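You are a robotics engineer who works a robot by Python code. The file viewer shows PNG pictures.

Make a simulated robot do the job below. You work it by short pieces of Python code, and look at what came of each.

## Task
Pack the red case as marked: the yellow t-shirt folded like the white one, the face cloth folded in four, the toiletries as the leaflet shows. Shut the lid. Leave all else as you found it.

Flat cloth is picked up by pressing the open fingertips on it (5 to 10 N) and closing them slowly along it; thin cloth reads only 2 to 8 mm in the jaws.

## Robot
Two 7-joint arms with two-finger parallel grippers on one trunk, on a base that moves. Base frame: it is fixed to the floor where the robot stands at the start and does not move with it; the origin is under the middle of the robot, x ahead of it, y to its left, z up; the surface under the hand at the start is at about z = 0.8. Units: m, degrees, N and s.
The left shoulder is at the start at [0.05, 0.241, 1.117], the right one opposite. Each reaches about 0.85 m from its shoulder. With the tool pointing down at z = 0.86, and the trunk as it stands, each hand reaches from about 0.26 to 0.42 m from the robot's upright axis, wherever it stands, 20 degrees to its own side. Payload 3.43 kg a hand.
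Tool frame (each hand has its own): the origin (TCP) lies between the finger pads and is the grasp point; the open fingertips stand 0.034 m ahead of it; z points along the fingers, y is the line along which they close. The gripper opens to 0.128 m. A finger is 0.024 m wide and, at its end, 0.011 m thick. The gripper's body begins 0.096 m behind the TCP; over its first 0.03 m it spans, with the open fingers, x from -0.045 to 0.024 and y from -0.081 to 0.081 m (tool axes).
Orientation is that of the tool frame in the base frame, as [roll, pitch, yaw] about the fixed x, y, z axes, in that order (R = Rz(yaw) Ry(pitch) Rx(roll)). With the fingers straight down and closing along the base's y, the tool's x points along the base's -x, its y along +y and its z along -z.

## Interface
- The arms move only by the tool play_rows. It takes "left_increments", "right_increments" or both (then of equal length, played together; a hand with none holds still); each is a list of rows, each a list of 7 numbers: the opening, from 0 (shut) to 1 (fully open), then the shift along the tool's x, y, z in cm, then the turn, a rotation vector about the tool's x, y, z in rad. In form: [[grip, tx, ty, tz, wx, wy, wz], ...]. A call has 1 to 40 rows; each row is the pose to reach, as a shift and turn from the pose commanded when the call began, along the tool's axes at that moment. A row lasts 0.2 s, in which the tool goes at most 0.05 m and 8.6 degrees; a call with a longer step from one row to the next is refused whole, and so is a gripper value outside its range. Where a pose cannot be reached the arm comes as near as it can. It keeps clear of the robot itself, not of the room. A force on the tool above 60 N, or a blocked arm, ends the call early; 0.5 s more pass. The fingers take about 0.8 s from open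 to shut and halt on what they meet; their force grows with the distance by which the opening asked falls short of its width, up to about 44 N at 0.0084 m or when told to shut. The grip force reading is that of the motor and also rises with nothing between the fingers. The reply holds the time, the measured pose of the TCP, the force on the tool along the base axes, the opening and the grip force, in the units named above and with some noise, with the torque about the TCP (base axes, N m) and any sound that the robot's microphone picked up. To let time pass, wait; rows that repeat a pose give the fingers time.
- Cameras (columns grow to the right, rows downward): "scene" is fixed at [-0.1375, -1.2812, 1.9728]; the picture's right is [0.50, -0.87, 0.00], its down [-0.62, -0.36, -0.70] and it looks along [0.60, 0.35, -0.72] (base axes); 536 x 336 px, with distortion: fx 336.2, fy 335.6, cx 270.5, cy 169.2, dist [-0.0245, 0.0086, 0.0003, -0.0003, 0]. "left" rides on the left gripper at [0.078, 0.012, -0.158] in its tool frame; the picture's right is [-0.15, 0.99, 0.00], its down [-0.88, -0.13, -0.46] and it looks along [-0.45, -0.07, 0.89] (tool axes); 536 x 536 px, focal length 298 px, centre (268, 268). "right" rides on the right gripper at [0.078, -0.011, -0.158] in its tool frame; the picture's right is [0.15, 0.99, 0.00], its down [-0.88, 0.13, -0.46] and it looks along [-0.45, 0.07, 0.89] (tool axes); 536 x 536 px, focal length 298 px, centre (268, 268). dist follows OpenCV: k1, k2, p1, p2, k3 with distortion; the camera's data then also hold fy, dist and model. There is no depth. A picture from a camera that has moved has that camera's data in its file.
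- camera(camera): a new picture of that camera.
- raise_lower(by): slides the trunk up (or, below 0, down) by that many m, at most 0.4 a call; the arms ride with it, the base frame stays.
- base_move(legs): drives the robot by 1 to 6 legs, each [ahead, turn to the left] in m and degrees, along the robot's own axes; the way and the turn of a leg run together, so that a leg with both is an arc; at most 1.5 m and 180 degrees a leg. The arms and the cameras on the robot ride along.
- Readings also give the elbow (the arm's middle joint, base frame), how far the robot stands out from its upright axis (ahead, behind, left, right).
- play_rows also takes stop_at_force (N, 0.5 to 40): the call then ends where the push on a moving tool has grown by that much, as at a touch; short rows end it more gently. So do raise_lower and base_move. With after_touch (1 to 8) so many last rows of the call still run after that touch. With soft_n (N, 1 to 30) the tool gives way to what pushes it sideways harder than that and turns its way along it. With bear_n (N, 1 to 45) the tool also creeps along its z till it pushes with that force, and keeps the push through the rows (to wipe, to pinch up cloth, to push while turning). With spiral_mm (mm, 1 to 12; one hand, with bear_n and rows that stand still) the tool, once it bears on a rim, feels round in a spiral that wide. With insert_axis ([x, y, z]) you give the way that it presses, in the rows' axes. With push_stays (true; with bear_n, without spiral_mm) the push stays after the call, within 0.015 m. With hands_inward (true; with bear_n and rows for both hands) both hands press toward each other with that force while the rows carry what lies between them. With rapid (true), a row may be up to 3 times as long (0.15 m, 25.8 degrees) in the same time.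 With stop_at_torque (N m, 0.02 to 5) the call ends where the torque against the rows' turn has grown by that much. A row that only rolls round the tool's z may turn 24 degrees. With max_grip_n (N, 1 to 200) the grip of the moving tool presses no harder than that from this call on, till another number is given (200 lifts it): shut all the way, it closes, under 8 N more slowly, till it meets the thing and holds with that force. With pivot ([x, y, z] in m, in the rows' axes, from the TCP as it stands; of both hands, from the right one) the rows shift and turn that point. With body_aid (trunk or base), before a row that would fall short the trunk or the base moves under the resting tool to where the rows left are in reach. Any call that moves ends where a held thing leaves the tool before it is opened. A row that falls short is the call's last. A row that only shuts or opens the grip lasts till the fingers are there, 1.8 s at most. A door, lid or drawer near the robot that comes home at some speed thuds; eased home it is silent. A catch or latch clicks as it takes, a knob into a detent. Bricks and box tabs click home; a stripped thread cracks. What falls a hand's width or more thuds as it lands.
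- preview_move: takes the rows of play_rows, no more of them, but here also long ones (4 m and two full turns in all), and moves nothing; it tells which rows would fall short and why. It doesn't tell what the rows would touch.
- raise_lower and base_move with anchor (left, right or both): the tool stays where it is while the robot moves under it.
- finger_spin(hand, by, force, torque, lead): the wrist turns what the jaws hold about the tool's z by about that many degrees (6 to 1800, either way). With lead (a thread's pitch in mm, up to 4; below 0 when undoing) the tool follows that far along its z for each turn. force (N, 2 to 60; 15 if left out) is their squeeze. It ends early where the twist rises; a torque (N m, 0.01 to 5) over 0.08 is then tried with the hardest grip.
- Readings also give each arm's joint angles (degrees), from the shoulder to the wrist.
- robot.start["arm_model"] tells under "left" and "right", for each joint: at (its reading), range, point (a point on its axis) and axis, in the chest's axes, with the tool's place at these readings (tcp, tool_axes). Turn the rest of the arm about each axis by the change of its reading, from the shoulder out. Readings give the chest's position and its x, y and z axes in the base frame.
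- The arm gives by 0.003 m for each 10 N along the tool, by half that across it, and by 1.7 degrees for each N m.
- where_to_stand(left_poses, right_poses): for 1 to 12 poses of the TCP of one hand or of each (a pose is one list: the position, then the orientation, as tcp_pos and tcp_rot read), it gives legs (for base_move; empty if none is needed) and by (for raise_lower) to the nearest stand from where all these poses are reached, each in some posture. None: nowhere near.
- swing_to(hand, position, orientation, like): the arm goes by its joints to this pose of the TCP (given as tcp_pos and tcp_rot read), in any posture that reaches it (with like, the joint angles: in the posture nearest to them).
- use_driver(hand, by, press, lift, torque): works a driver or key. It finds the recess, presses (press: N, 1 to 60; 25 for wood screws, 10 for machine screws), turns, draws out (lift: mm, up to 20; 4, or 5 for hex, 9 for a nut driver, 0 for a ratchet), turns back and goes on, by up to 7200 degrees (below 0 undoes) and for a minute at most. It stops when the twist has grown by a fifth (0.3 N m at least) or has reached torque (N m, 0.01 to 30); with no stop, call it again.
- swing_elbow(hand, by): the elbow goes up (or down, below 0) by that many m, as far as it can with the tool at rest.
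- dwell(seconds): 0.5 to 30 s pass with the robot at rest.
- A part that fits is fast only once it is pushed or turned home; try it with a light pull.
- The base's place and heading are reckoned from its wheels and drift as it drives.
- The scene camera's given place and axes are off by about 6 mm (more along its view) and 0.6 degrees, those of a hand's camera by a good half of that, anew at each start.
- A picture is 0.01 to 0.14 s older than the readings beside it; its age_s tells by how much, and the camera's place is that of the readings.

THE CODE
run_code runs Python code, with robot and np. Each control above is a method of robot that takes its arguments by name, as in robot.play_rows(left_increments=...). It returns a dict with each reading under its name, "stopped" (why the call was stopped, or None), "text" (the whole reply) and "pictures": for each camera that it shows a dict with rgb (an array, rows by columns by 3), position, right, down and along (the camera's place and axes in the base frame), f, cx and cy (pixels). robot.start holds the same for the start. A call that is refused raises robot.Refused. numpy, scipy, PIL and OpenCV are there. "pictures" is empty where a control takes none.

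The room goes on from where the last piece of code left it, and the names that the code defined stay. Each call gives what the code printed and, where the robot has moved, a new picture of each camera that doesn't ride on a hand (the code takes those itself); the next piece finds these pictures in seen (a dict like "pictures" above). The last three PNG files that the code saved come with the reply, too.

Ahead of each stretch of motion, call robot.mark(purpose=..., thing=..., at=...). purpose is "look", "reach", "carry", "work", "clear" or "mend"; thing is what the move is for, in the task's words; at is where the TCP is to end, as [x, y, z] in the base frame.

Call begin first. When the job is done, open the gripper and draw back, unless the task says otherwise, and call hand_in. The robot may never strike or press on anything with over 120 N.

Request:
begin()

```text
The code runs in /workdir/runs/start0.
t: 0.0
left_tcp_pos: [0.44, -0.0252, 1.0241]
left_tcp_rot: [180.0, 0.0, -179.9]
left_wrist_force: [0.0, 0.0, 0.0]
left_wrist_torque: [0.0, 0.0, 0.0]
left_width: 0.1281
left_gripper_force: 0.0
left_joint angles: [106.8, 6.4, -85.4, 79.9, -74.5, 99.0, -104.5]
left_elbow: [0.347, 0.256, 1.208]
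right_tcp_pos: [0.2763, -0.3834, 1.028]
right_tcp_rot: [180.0, -0.1, -179.7]
right_wrist_force: [0.0, 0.0, 0.0]
right_wrist_torque: [0.0, 0.0, 0.0]
right_width: 0.1281
right_gripper_force: 0.1
right_joint angles: [27.2, 110.3, -5.0, 127.6, -61.2, 96.6, -146.8]
right_elbow: [0.019, -0.532, 1.22]
trunk travel left (down, up): [-0.288, 0.113]
robot x, y, heading: [-0.0008, -0.0028, 0.2]
stands out: [0.48, 0.28, 0.31, 0.6]
chest position: [-0.0, -0.0, 1.1166]
chest axes: [[1.0, 0.0, 0.0], [0.0, 1.0, 0.0], [0.0, 0.0, 1.0]]
at 0 s; pictures: scene
```

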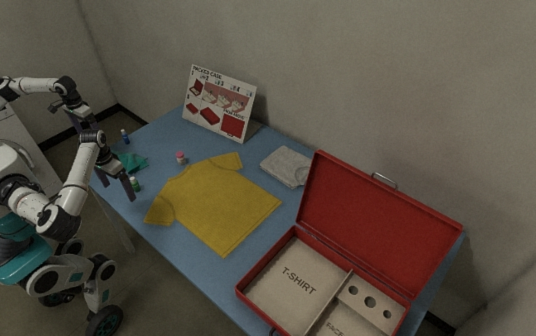

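```python
from PIL import Image
import json
print(robot.start.keys())
print({k:v for k,v in robot.start.items() if k not in('pictures','text')})
def save(p,name,s=1):
    im=Image.fromarray(p['rgb'].astype(np.uint8))
    if s!=1: im=im.resize((int(im.width*s),int(im.height*s)),Image.LANCZOS)
    im.save(name)
P={}
for c in ['scene','left','right']:
    r=robot.camera(camera=c)
    p=r['pictures'][c]; P[c]=p
    print(c,{k:v for k,v in p.items() if k!='rgb'})
    save(p,c+'0.png',3 if c=='scene' else 2)
```

```text
dict_keys(['stopped', 'text', 't', 'left_tcp_pos', 'left_tcp_rot', 'left_wrist_force', 'left_wrist_torque', 'left_width', 'left_gripper_force', 'left_joint angles', 'left_elbow', 'right_tcp_pos', 'right_tcp_rot', 'right_wrist_force', 'right_wrist_torque', 'right_width', 'right_gripper_force', 'right_joint angles', 'right_elbow', 'trunk travel left (down, up)', 'robot x, y, heading', 'stands out', 'chest position', 'chest axes', 'pictures', 'arm_model'])
{'stopped': None, 't': 0.0, 'left_tcp_pos': [0.44, -0.0252, 1.0241], 'left_tcp_rot': [180.0, 0.0, -179.9], 'left_wrist_force': [0.0, 0.0, 0.0], 'left_wrist_torque': [0.0, 0.0, 0.0], 'left_width': 0.1281, 'left_gripper_force': 0.0, 'left_joint angles': [106.8, 6.4, -85.4, 79.9, -74.5, 99.0, -104.5], 'left_elbow': [0.347, 0.256, 1.208], 'right_tcp_pos': [0.2763, -0.3834, 1.028], 'right_tcp_rot': [180.0, -0.1, -179.7], 'right_wrist_force': [0.0, 0.0, 0.0], 'right_wrist_torque': [0.0, 0.0, 0.0], 'right_width': 0.1281, 'right_gripper_force': 0.1, 'right_joint angles': [27.2, 110.3, -5.0, 127.6, -61.2, 96.6, -146.8], 'right_elbow': [0.019, -0.532, 1.22], 'trunk travel left (down, up)': [-0.288, 0.113], 'robot x, y, heading': [-0.0008, -0.0028, 0.2], 'stands out': [0.48, 0.28, 0.31, 0.6], 'chest position': [-0.0, -0.0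, 1.1166], 'chest axes': [[1.0, 0.0, 0.0], [0.0, 1.0, 0.0], [0.0, 0.0, 1.0]], 'arm_model': {'left': {'at': [106.78, 6.39, -85.43, 79.85, -74.53, 99.03, -104.53], 'range': [[-66.0, 170.0], [-23.0, 147.0], [-147.0, 147.0], [2.0, 144.0], [-164.0, 164.0], [-115.0, 115.0], [-172.0, 172.0]], 'point': [[0.05, 0.1768, 0.0], [0.05, 0.2412, 0.0], [0.1385, 0.2515, 0.0267], [0.3466, 0.2559, 0.0911], [0.389, 0.1698, 0.1114], [0.44, -0.0251, 0.1435], [0.44, -0.0251, 0.0885]], 'axis': [[0.0, -1.0, 0.0], [-0.2886, 0.0, 0.9574], [-0.9515, -0.1114, -0.2868], [0.2962, -0.0791, -0.9518], [-0.2496, 0.9555, -0.1571], [0.9675, 0.2527, -0.0001], [0.0, 0.0002, 1.0]], 'slides': [False, False, False, False, False, False, False], 'tcp': [0.4399, -0.0252, -0.0925], 'tool_axes': [[-1.0, -0.0019, 0.0], [-0.0019, 1.0, -0.0002], [0.0, -0.0002, -1.0]]}, 'right': {'at': [27.21, 110.34, -5.04, 127.57, -61.19, 96.64, -146.8], 'range': [[-66.0, 170.0], [-23.0, 147.0], [-147.0, 147.0], [2.0, 144.0], [-164.0, 164.0], [-115.0, 115.0], [-172.0, 172.0]], 'point': [[0.05, -0.1767, 0.0], [0.05, -0.2411, 0.0], [0.0352, -0.3284, 0.0287], [0.0192, -0.5324, 0.1035], [0.1075, -0.4951, 0.124], [0.2766, -0.3834, 0.1474], [0.2765, -0.3834, 0.0924]], 'axis': [[0.0, -1.0, 0.0], [-0.8893, 0.0, -0.4573], [-0.1589, -0.9377, 0.3091], [-0.349, 0.3462, 0.8708], [0.8289, 0.5476, 0.1145], [-0.5513, 0.8343, 0.0007], [-0.0013, 0.0, -1.0]], 'slides': [False, False, False, False, False, False, False], 'tcp': [0.2763, -0.3834, -0.0886], 'tool_axes': [[-1.0, -0.0044, 0.0013], [-0.0044, 1.0, 0.0], [-0.0013, 0.0, -1.0]]}}}
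scene {'position': array([-0.1375, -1.2812,  1.9728]), 'right': array([ 0.4975, -0.8675,  0.    ]), 'down': array([-0.6223, -0.3569, -0.6967]), 'along': array([ 0.6043,  0.3466, -0.7174]), 'f': 336.2, 'cx': 270.5, 'cy': 169.2, 'fy': 335.6, 'dist': array([-0.0245,  0.0086,  0.0003, -0.0003,  0.    ]), 'model': 'radial', 'age_s': 0.076}
left {'position': array([ 0.3621, -0.0133,  1.1822]), 'right': array([ 1.443e-01,  9.895e-01, -1.000e-04]), 'down': array([ 0.8811, -0.1284,  0.4552]), 'along': array([ 0.4504, -0.0658, -0.8904]), 'f': 297.6, 'cx': 268.0, 'cy': 268.0, 'age_s': 0.028}
right {'position': array([ 0.2   , -0.3954,  1.1868]), 'right': array([-1.510e-01,  9.886e-01,  4.000e-04]), 'down': array([0.8807, 0.1344, 0.4542]), 'along': array([ 0.4489,  0.069 , -0.8909]), 'f': 297.6, 'cx': 268.0, 'cy': 268.0, 'age_s': 0.016}
at 0 s; pictures: scene0.png, left0.png, right0.png
```

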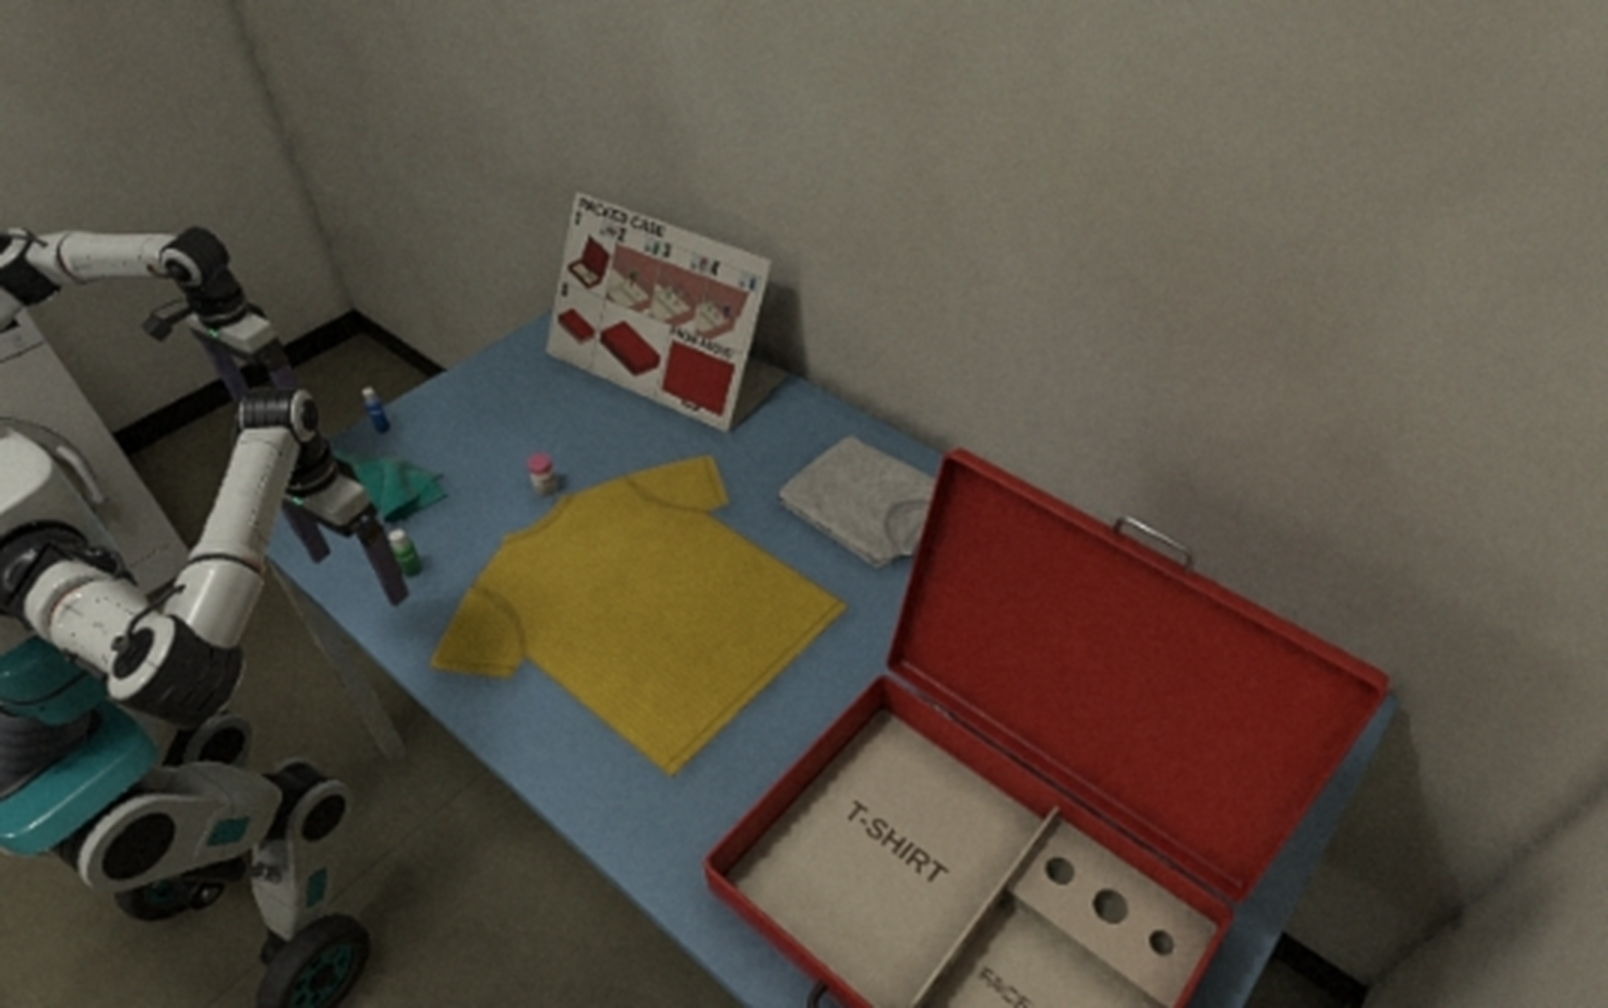

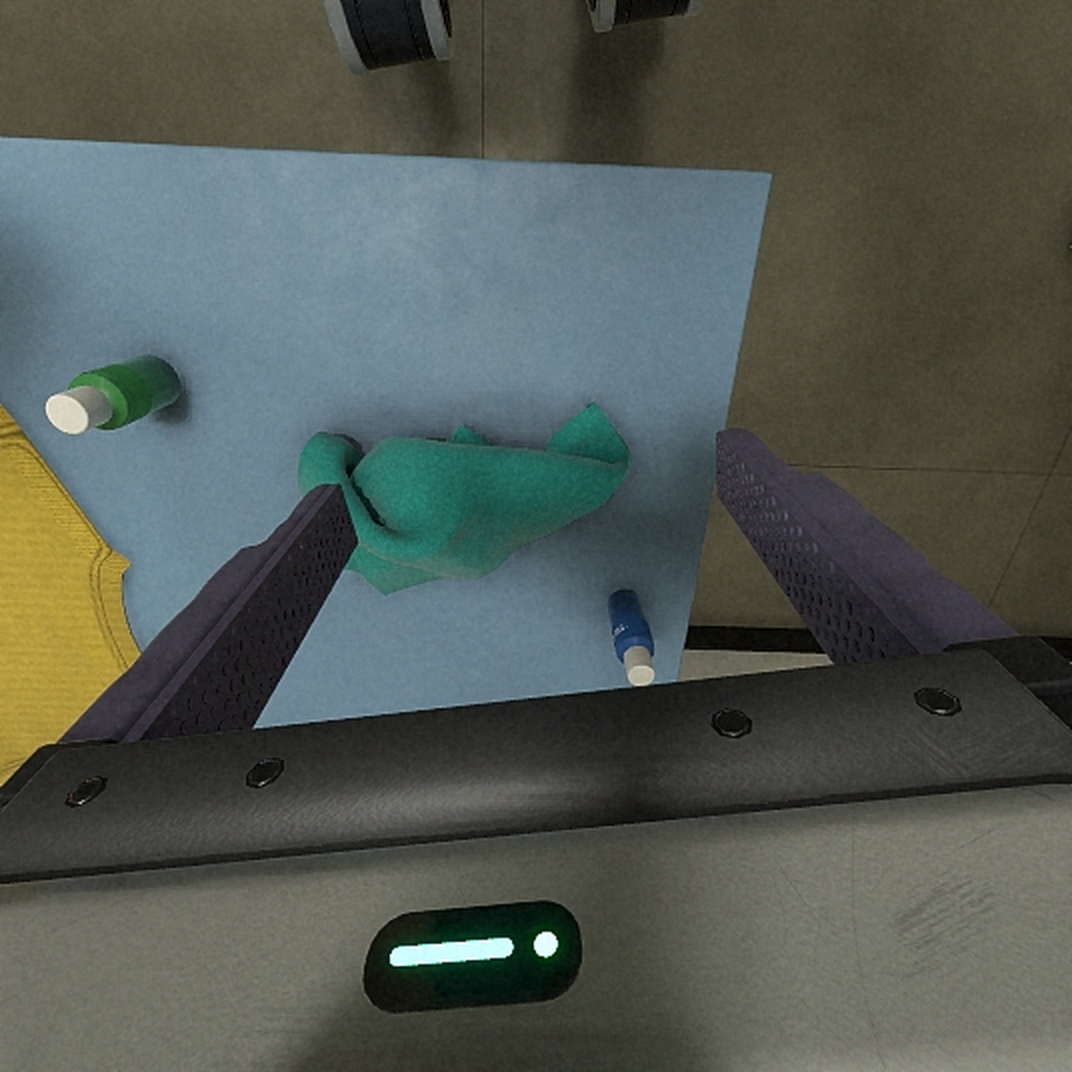

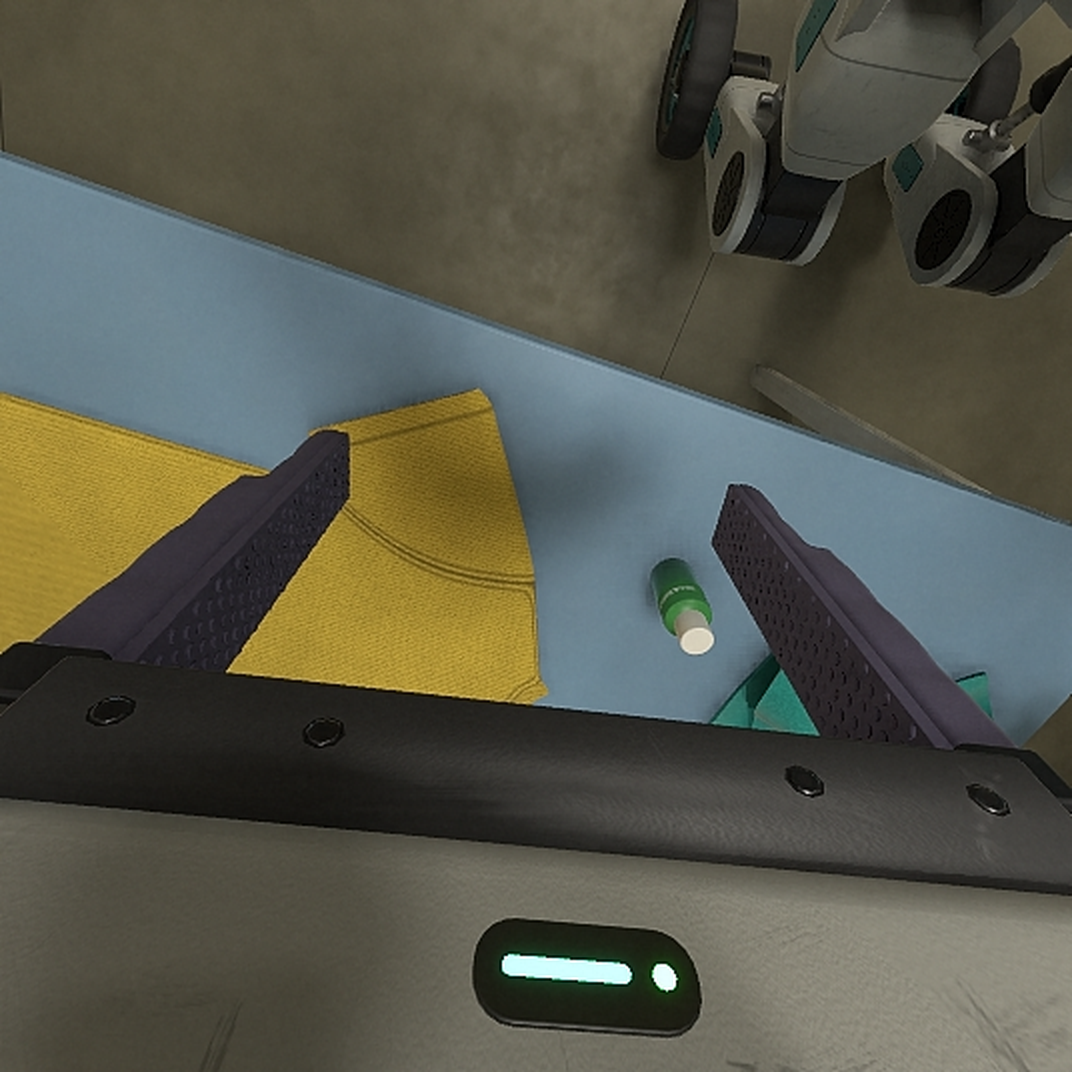

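```python
import cv2
from scipy.spatial.transform import Rotation as Rot
def grab(c,n=1):
    ims=[]
    for i in range(n):
        p=robot.camera(camera=c)['pictures'][c]; ims.append(p['rgb'].astype(np.float32))
    p=dict(p); p['rgb']=np.mean(ims,0); return p
def Kd(p):
    K=np.array([[p['f'],0,p['cx']],[0,p.get('fy',p['f']),p['cy']],[0,0,1.]]); return K,np.array(p.get('dist',np.zeros(5)),float)
def Rc(p): return np.array([p['right'],p['down'],p['along']],float)
def ray(p,u,v):
    K,d=Kd(p); x=cv2.undistortPoints(np.array([[[u,v]]],float),K,d)[0,0]
    r=Rc(p).T@np.array([x[0],x[1],1.]); return r/np.linalg.norm(r)
def onz(p,u,v,z):
    r=ray(p,u,v); o=np.array(p['position']); return o+r*(z-o[2])/r[2]
def proj(p,X):
    X=np.atleast_2d(np.array(X,float)); K,d=Kd(p); c=(X-np.array(p['position']))@Rc(p).T
    z=np.where(c[:,2]>1e-3,c[:,2],np.nan)
    x=c[:,0]/z;y=c[:,1]/z;r2=x*x+y*y
    k=1+d[0]*r2+d[1]*r2*r2+d[4]*r2**3
    xd=x*k+2*d[2]*x*y+d[3]*(r2+2*x*x); yd=y*k+d[2]*(r2+2*y*y)+2*d[3]*x*y
    return np.stack([K[0,0]*xd+K[0,2],K[1,1]*yd+K[1,2]],1)
def tri(obs):
    A=np.zeros((3,3));b=np.zeros(3)
    for p,u,v in obs:
        r=ray(p,u,v);M=np.eye(3)-np.outer(r,r);A+=M;b+=M@np.array(p['position'])
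    X=np.linalg.solve(A,b)
    return X,[np.round(proj(p,X)[0]-[u,v],1).tolist() for p,u,v in obs]
def ortho(p,x0,x1,y0,y1,z,res=0.001,name=None,grid=0.05,gain=1.0):
    # picture: up = +x, right = -y
    xs=np.arange(x1,x0,-res); ys=np.arange(y1,y0,-res)
    Y,X=np.meshgrid(ys,xs); uv=proj(p,np.stack([X.ravel(),Y.ravel(),np.full(X.size,z)],1))
    uv=np.nan_to_num(uv,nan=-10).astype(np.float32)
    im=cv2.remap(p['rgb'].astype(np.float32),uv[:,0].reshape(X.shape),uv[:,1].reshape(X.shape),cv2.INTER_CUBIC)
    im=np.clip(im*gain,0,255).astype(np.uint8).copy()
    if grid:
        ov=im.copy()
        for x in np.arange(np.ceil(x0/grid)*grid,x1,grid):
            r=int(round((x1-x)/res)); cv2.line(ov,(0,r),(im.shape[1],r),(255,255,255),1)
        for y in np.arange(np.ceil(y0/grid)*grid,y1,grid):
            c=int(round((y1-y)/res)); cv2.line(ov,(c,0),(c,im.shape[0]),(255,255,255),1)
        im=cv2.addWeighted(ov,0.25,im,0.75,0)
        for x in np.arange(np.ceil(x0/grid)*grid,x1,grid):
            r=int(round((x1-x)/res)); cv2.putText(im,'%.2f'%x,(2,r-2),0,0.4,(255,255,0),1)
        for y in np.arange(np.ceil(y0/grid)*grid,y1,grid):
            c=int(round((y1-y)/res)); cv2.putText(im,'%.2f'%y,(c-18,12),0,0.38,(255,255,0),1)
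    if name: Image.fromarray(im).save(name)
    return im
def crop(p,u0,v0,u1,v1,s,name,gain=1.0):
    im=np.clip(p['rgb'][v0:v1,u0:u1]*gain,0,255).astype(np.uint8)
    im=cv2.resize(im,None,fx=s,fy=s,interpolation=cv2.INTER_CUBIC); Image.fromarray(im).save(name)
S0=grab('scene',16); L0=grab('left',4); R0=grab('right',4)
crop(S0,170,55,270,150,10,'leaf.png',1.6)
ortho(S0,0.1,1.1,-1.5,0.3,0.8,0.00125,'o.png',0.1,1.5)
crop(S0,245,130,325,200,12,'white.png',1.6)
print(tri([(L0,68/2,412/2),(R0,696/2,638/2),(S0,398/3,535/3)]))
print(tri([(L0,126/2,564/2),(R0,548/2,693/2),(S0,504/3,538/3)]))
```

```text
(array([ 0.41421883, -0.26120148,  0.88579481]), [[1.0, 6.0], [-0.2, 4.7], [-1.6, 2.3]])
(array([ 0.53578374, -0.3364772 ,  0.80986805]), [[1.5, 3.3], [-1.5, 1.8], [-1.2, 1.4]])
at 0 s; pictures: leaf.png, o.png, white.png
```

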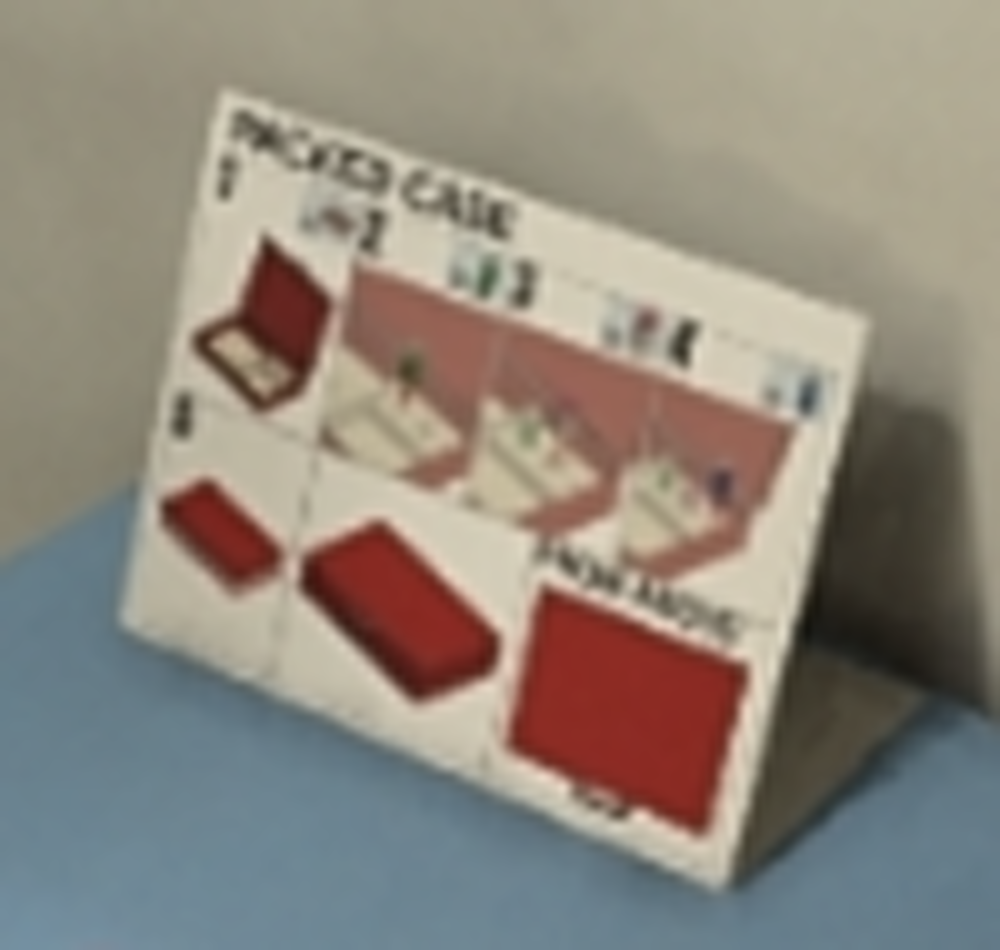

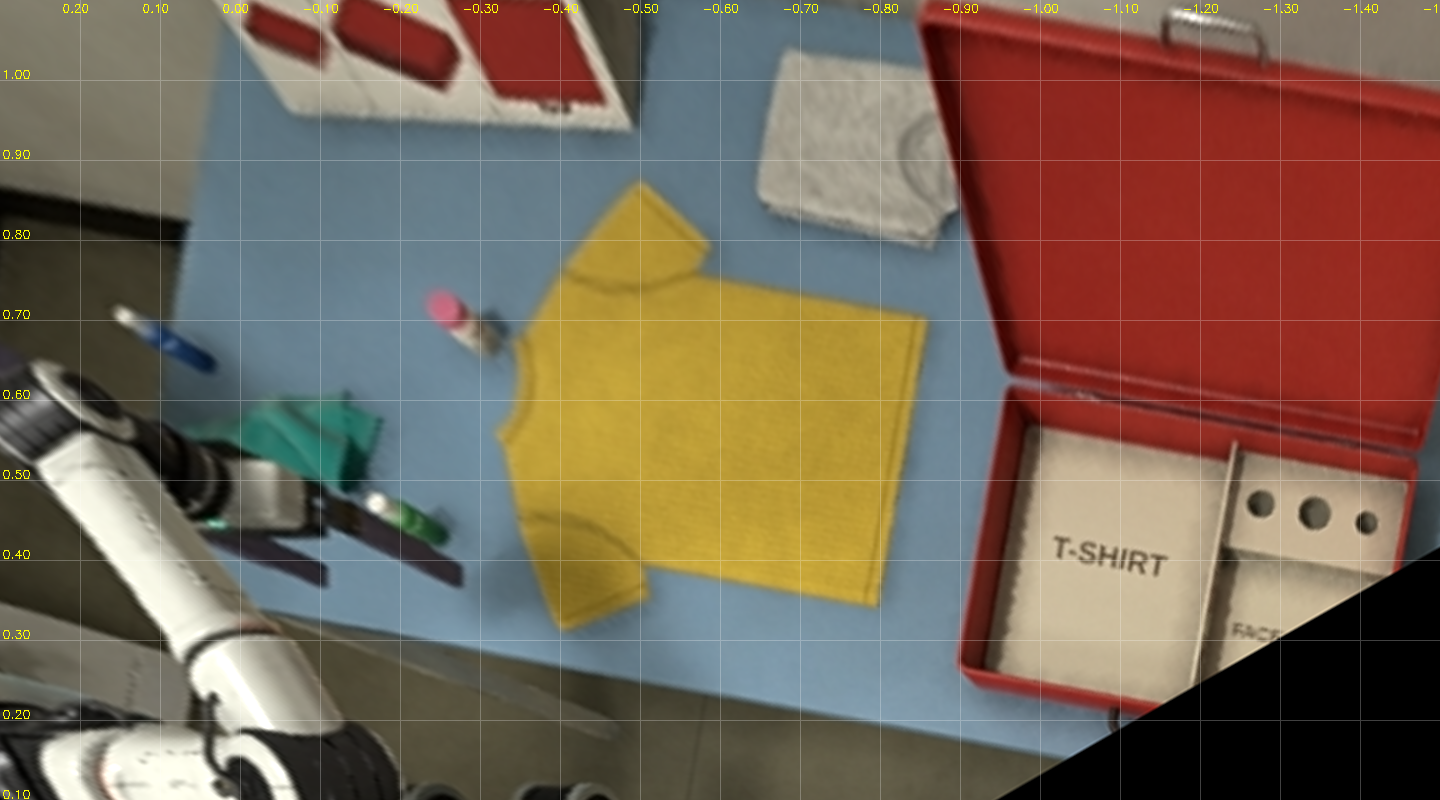

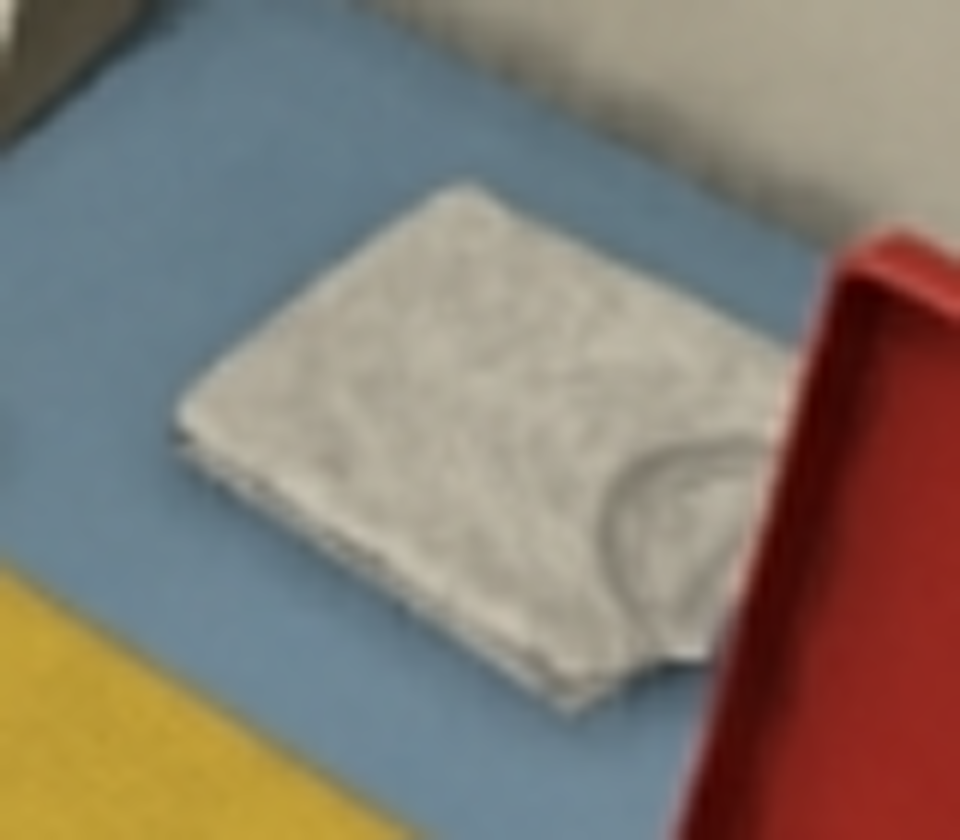

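```python
AM=robot.start['arm_model']
def rotm(a,t):
    a=np.array(a,float);a=a/np.linalg.norm(a);K=np.array([[0,-a[2],a[1]],[a[2],0,-a[0]],[-a[1],a[0],0]])
    return np.eye(3)+np.sin(t)*K+(1-np.cos(t))*K@K
def fk(h,q,full=False):
    m=AM[h];R=np.eye(3);t=np.zeros(3);pts=[];axs=[]
    for i in range(7):
        p=np.array(m['point'][i]);a=np.array(m['axis'][i])
        pts.append(R@p+t);axs.append(R@a/np.linalg.norm(a))
        Ri=rotm(a,np.radians(q[i]-m['at'][i])); t=t+R@(p-Ri@p); R=R@Ri
    P=R@np.array(m['tcp'])+t; Rt=R@np.array(m['tool_axes']).T
    return (P,Rt,np.array(pts),np.array(axs)) if full else (P,Rt)
for h in AM:
    print(np.round(fk(h,[0]*7,True)[2],3),np.round(fk(h,[0]*7,True)[3],2),np.round(fk(h,[0]*7)[0],3),np.round(fk(h,[0]*7)[1],2))
a=onz(L0,0,137/2,0.8);b=onz(L0,771/2,174/2,0.8);c=onz(L0,678/2,680/2,0.8)
print(a,b,c,np.degrees(np.arctan2(*(a-b)[[0,1]]*[1,-1])))
a=onz(R0,0,150/2,0.8);b=onz(R0,1072/2,524/2,0.8);print(a,b,np.degrees(np.arctan2(*(a-b)[[0,1]]*[1,-1])))
ortho(L0,0.25,0.75,-0.4,0.2,0.8,0.0006,'ol.png',0.05)
ortho(R0,0.15,0.65,-0.8,0.0,0.8,0.0006,'or.png',0.05)
```

```text
[[ 0.05   0.177  0.   ]
 [ 0.05   0.241  0.   ]
 [ 0.05   0.241 -0.093]
 [ 0.07   0.241 -0.31 ]
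 [ 0.05   0.241 -0.406]
 [ 0.05   0.241 -0.61 ]
 [ 0.05   0.241 -0.665]] [[ 0. -1.  0.]
 [ 1.  0. -0.]
 [ 0. -0.  1.]
 [-0. -1. -0.]
 [-0. -0.  1.]
 [-0. -1. -0.]
 [ 0. -0.  1.]] [ 0.05   0.241 -0.846] [[-1.  0. -0.]
 [ 0.  1.  0.]
 [ 0.  0. -1.]]
[[ 0.05  -0.177  0.   ]
 [ 0.05  -0.241  0.   ]
 [ 0.05  -0.241 -0.093]
 [ 0.07  -0.241 -0.31 ]
 [ 0.05  -0.241 -0.406]
 [ 0.05  -0.241 -0.61 ]
 [ 0.05  -0.241 -0.665]] [[ 0. -1.  0.]
 [-1.  0. -0.]
 [ 0.  0. -1.]
 [ 0. -1. -0.]
 [ 0.  0. -1.]
 [ 0. -1. -0.]
 [ 0. -0. -1.]] [ 0.05  -0.241 -0.846] [[-1.  0.  0.]
 [ 0.  1. -0.]
 [-0. -0. -1.]]
[ 0.27571303 -0.29170566  0.8       ] [0.35276487 0.11864306 0.8       ] [0.7039887  0.05488503 0.8       ] -10.634688294600757
[ 0.20447801 -0.69172001  0.8       ] [0.32689711 0.01584745 0.8       ] -9.815802711923471
at 0 s; pictures: ol.png, or.png
```

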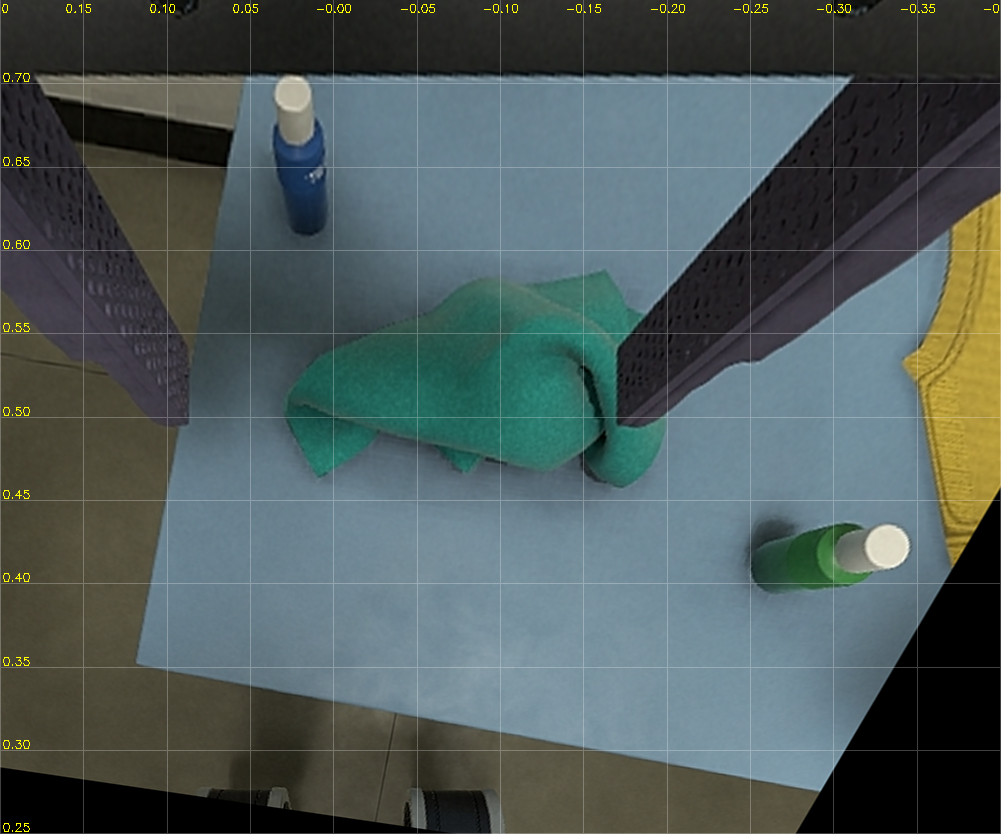

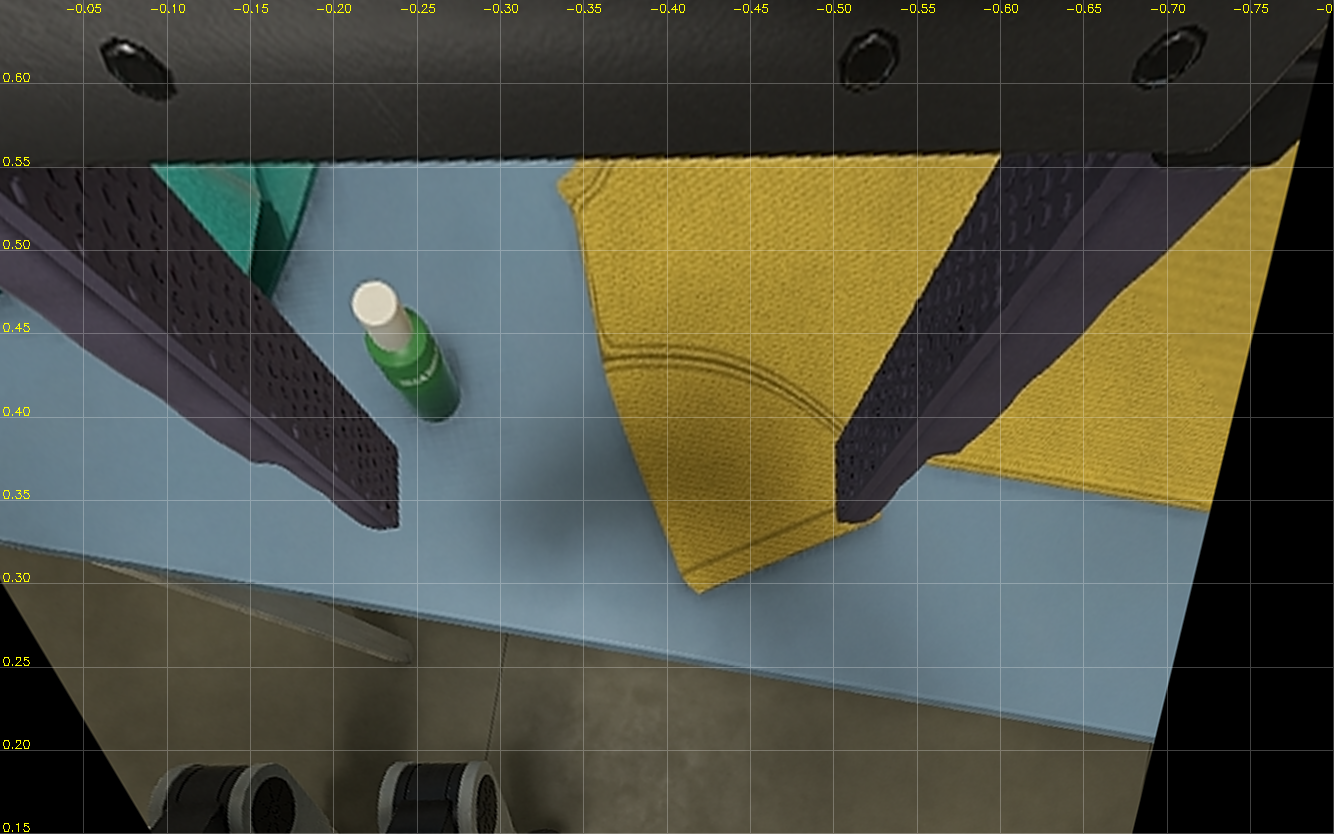

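```python
def annotate(p,pts,name,s=2,gain=1.3,box=None,lines=()):
    im=np.clip(p['rgb']*gain,0,255).astype(np.uint8); u0=v0=0
    if box: u0,v0,u1,v1=box; im=im[v0:v1,u0:u1]
    im=cv2.resize(im,None,fx=s,fy=s,interpolation=cv2.INTER_CUBIC)
    f=lambda uv:(int(round((uv[0]-u0+.5)*s-.5)),int(round((uv[1]-v0+.5)*s-.5)))
    for X,lab in pts:
        uv=proj(p,X)[0]
        if np.isfinite(uv).all() and abs(uv).max()<5000:
            cv2.circle(im,f(uv),2,(255,0,255),-1); cv2.putText(im,lab,f(uv),0,0.4,(255,255,0),1)
    for L in lines:
        uv=proj(p,L)
        for a,b in zip(uv[:-1],uv[1:]):
            if np.isfinite([a,b]).all() and abs(np.array([a,b])).max()<5000: cv2.line(im,f(a),f(b),(255,0,255),1)
    Image.fromarray(im).save(name)
pts=[([x,0,z],'%.2f,%.1f'%(x,z)) for x in (0,0.1,0.2) for z in (0.4,0.5,0.6,0.7,0.8,0.9,1.0,1.1)]
annotate(S0,pts,'rob.png',5,1.6,(0,100,160,336))
annotate(R0,pts,'robr.png',4,1.6,(280,0,536,260))
print(tri([(L0,390/2,70/2),(R0,790/2,262/2)]), tri([(L0,645/2,25/2),(R0,990/2,294/2)]))
from scipy.optimize import least_squares
def ik(h,P,R,q0=None,n=6,seed=0):
    rg=np.array(AM[h]['range']);lo=rg[:,0]+2;hi=rg[:,1]-2;rs=np.random.RandomState(seed);best=None
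    def f(q):
        p,r=fk(h,q);return np.r_[(p-P)*100,Rot.from_matrix(r@R.T).as_rotvec()*20]
    for i in range(n):
        q=np.clip(q0,lo+.01,hi-.01) if (q0 is not None and i==0) else lo+(hi-lo)*rs.rand(7)
        s=least_squares(f,q,bounds=(lo,hi),max_nfev=60,x_scale=50)
        if best is None or s.cost<best.cost: best=s
        if s.cost<1e-4: break
    return best.x,np.sqrt(2*best.cost)
```

```text
(array([ 0.19731472, -0.12607757,  0.48476501]), [[0.3, -7.7], [-3.7, 5.0]]) (array([0.19376606, 0.11802833, 0.46032682]), [[1.9, -7.7], [-4.5, 4.4]])
at 0 s; pictures: rob.png, robr.png
```

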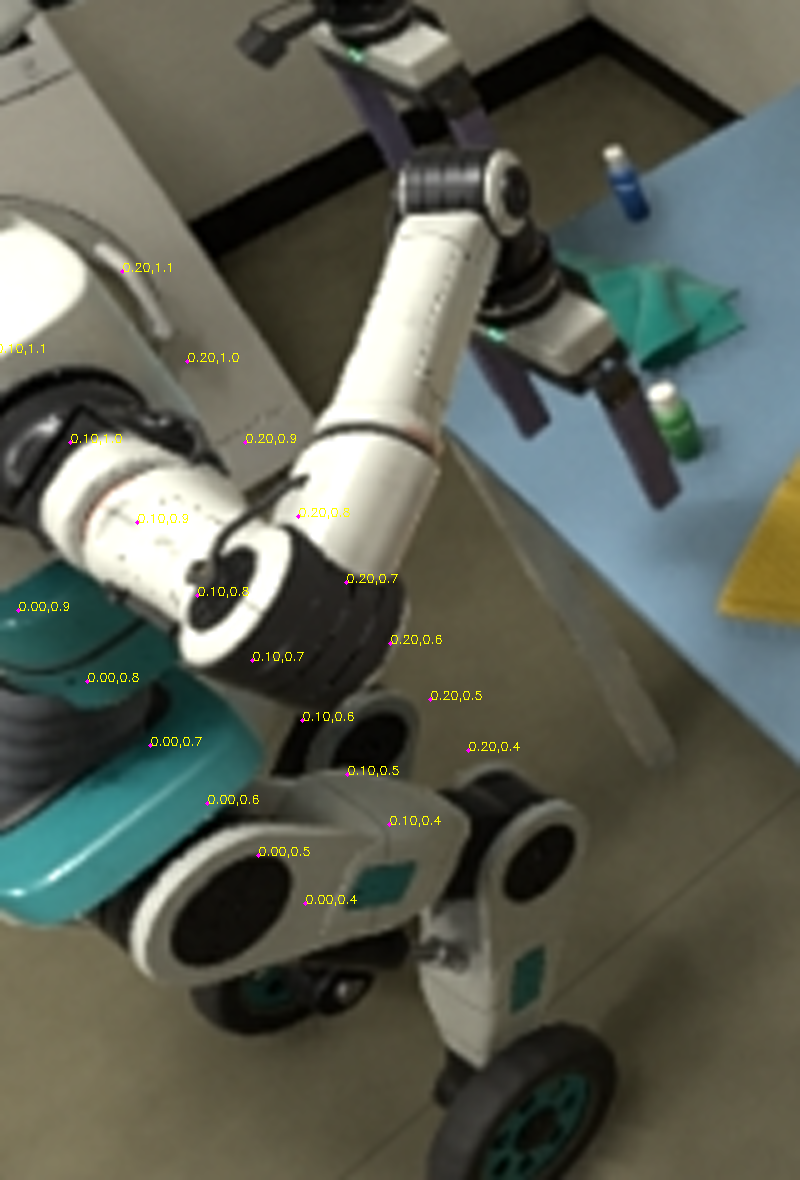

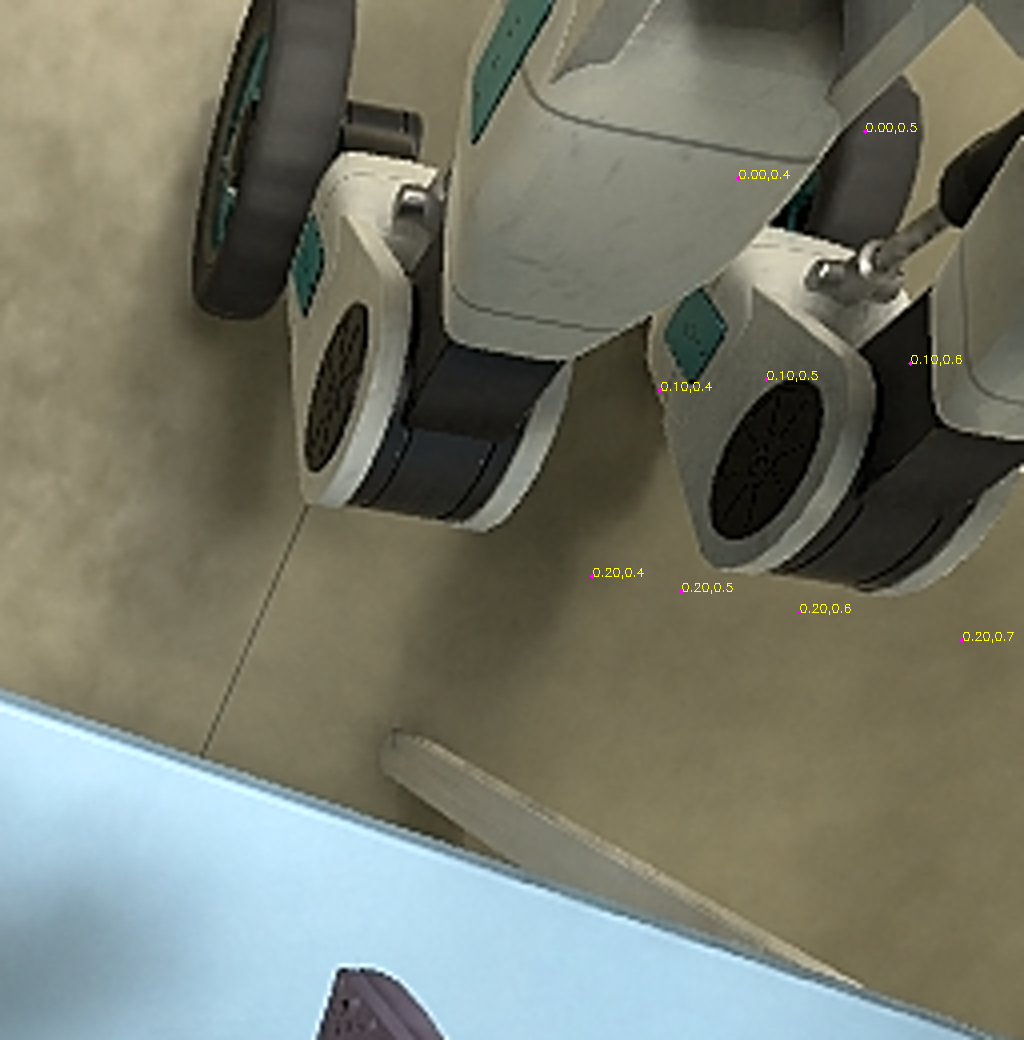

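```python
ST=robot.start
def Rrpy(r): return Rot.from_euler('xyz',r,degrees=True).as_matrix()
def pose(h,st=None):
    st=st or ST
    return np.array(st[h+'_tcp_pos'],float),Rrpy(st[h+'_tcp_rot'])
ims=[]
for h,p in (('left',L0),('right',R0)):
    P_,R_=pose(h)
    print(h,R_.T@(p['position']-P_),Rc(p)@R_)
    ls=[]
    for s in (-1,1):
        ls.append([P_+R_@np.array(v) for v in [(0.012,s*0.064,-0.03),(0.012,s*0.064,0.034),(-0.012,s*0.064,0.034),(-0.012,s*0.064,-0.03)]])
        ls.append([P_+R_@np.array(v) for v in [(0.012,s*0.064,0.034),(0.012,s*0.075,0.034),(0.012,s*0.075,-0.03)]])
    annotate(p,[],h+'_f.png',5,1.5,(120,190,420,320),ls)
```

```text
left [ 0.07787911  0.01203594 -0.1581    ] [[-1.46026783e-01  9.89246642e-01  1.00000000e-04]
 [-8.80874558e-01 -1.29937613e-01 -4.55200000e-01]
 [-4.50284471e-01 -6.65859957e-02  8.90400000e-01]]
right [ 0.07663883 -0.01160033 -0.15866648] [[ 1.45822132e-01  9.89377079e-01 -1.45492718e-04]
 [-8.80597571e-01  1.29786844e-01 -4.55737626e-01]
 [-4.50809357e-01  6.66486300e-02  8.90114545e-01]]
at 0 s; pictures: left_f.png, right_f.png
```

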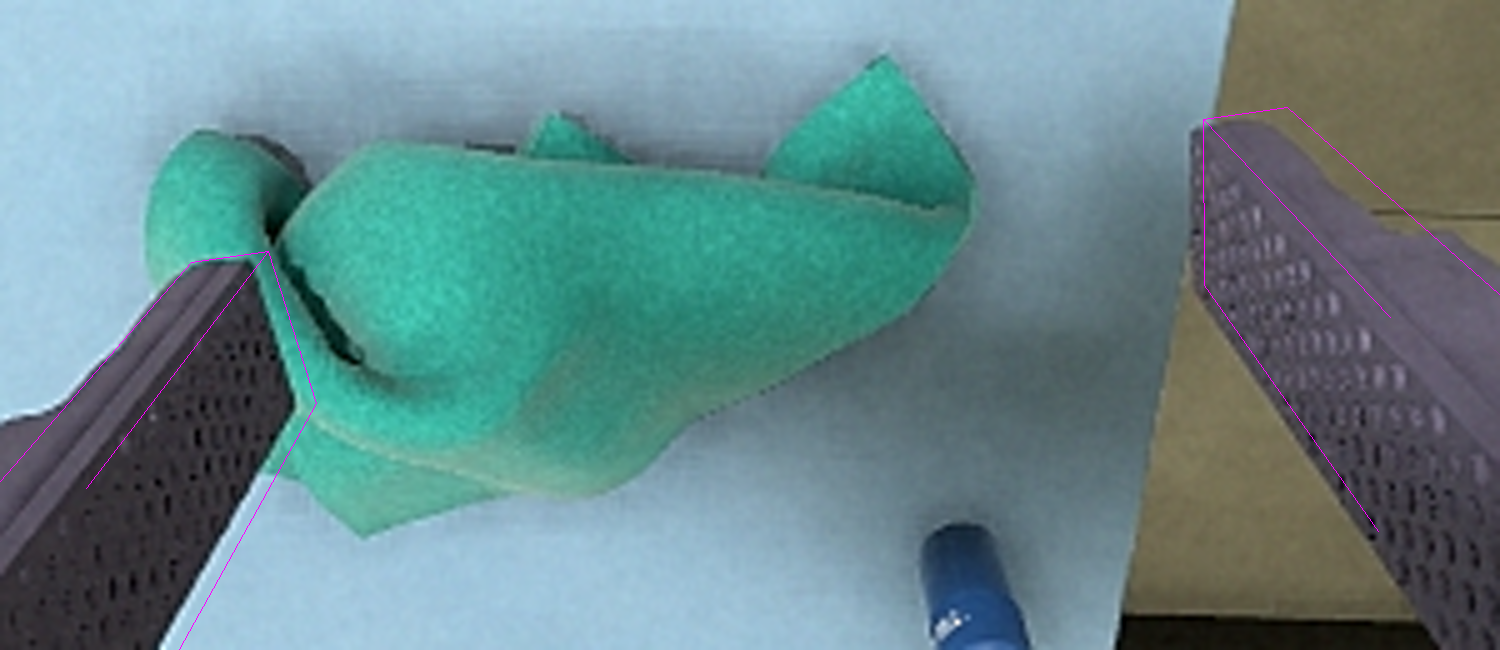

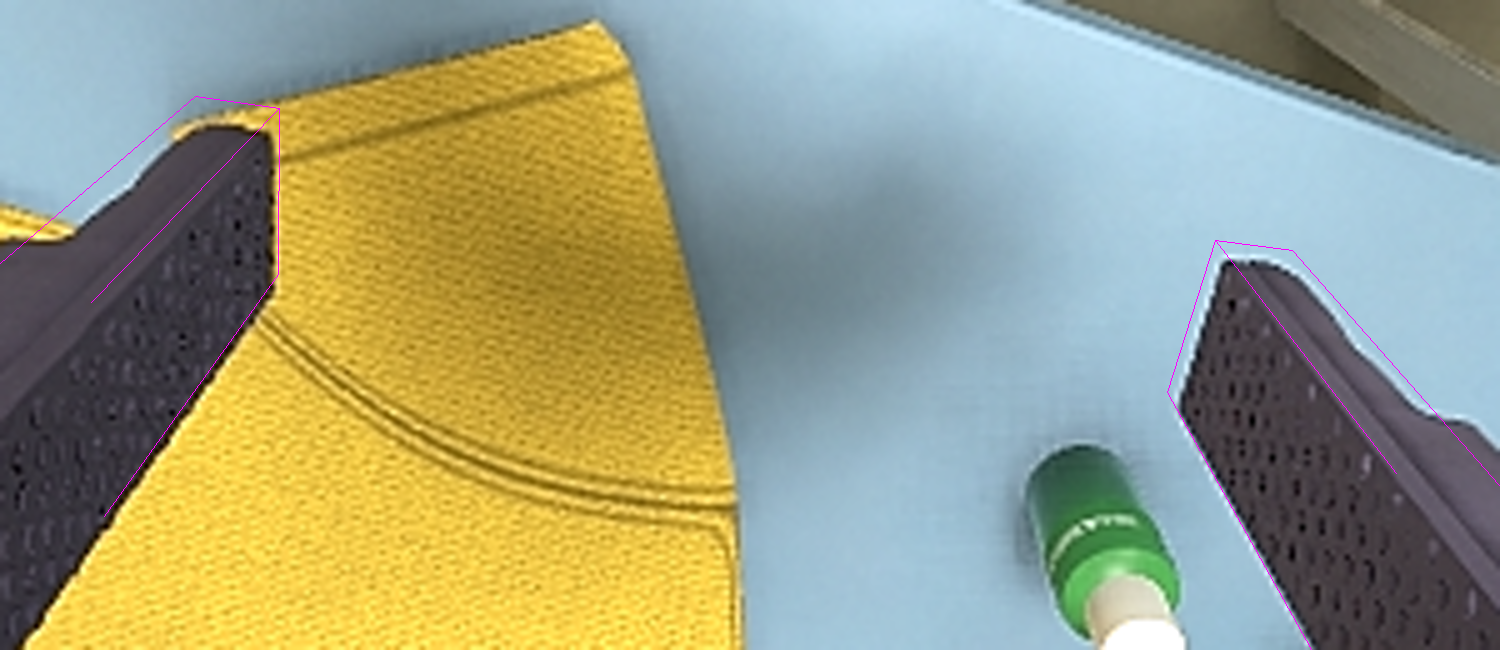

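```python
def tiles(items,name,r=12,s=10,gain=1.4,cols=5):
    ts=[]
    for p,u,v,lab in items:
        M=np.array([[1/s,0,u-r],[0,1/s,v-r]],float)
        im=cv2.warpAffine(np.clip(p['rgb']*gain,0,255).astype(np.uint8),M,(2*r*s,2*r*s),flags=cv2.INTER_CUBIC|cv2.WARP_INVERSE_MAP)
        cv2.drawMarker(im,(r*s,r*s),(255,0,255),cv2.MARKER_CROSS,10,1); cv2.putText(im,lab,(3,14),0,0.45,(255,255,255),1); ts.append(im)
    while len(ts)%cols: ts.append(np.zeros_like(ts[0]))
    Image.fromarray(np.vstack([np.hstack(ts[i:i+cols]) for i in range(0,len(ts),cols)])).save(name)
F={'gcap':[(L0,33.5,205.5),(R0,347.5,319),(S0,132.3,177.8)],
 'col':[(L0,64,281),(R0,274,346),(S0,167.6,179)],
 'sl1':[(R0,239.5,194),(S0,143.6,221)],
 'sl2':[(R0,154.5,216.5),(S0,169.7,225.3)],
 'bcap':[(L0,320,336.5),(S0,122.6,130)],
 'clC':[(L0,193,297),(S0,148,164)],
 'seam':[(L0,0,222),(R0,267.5,292),(S0,158,194.6)]}
tiles([(p,u,v,k) for k in F for p,u,v in F[k]],'t.png',cols=6)
```

```text
at 0 s; pictures: t.png
```

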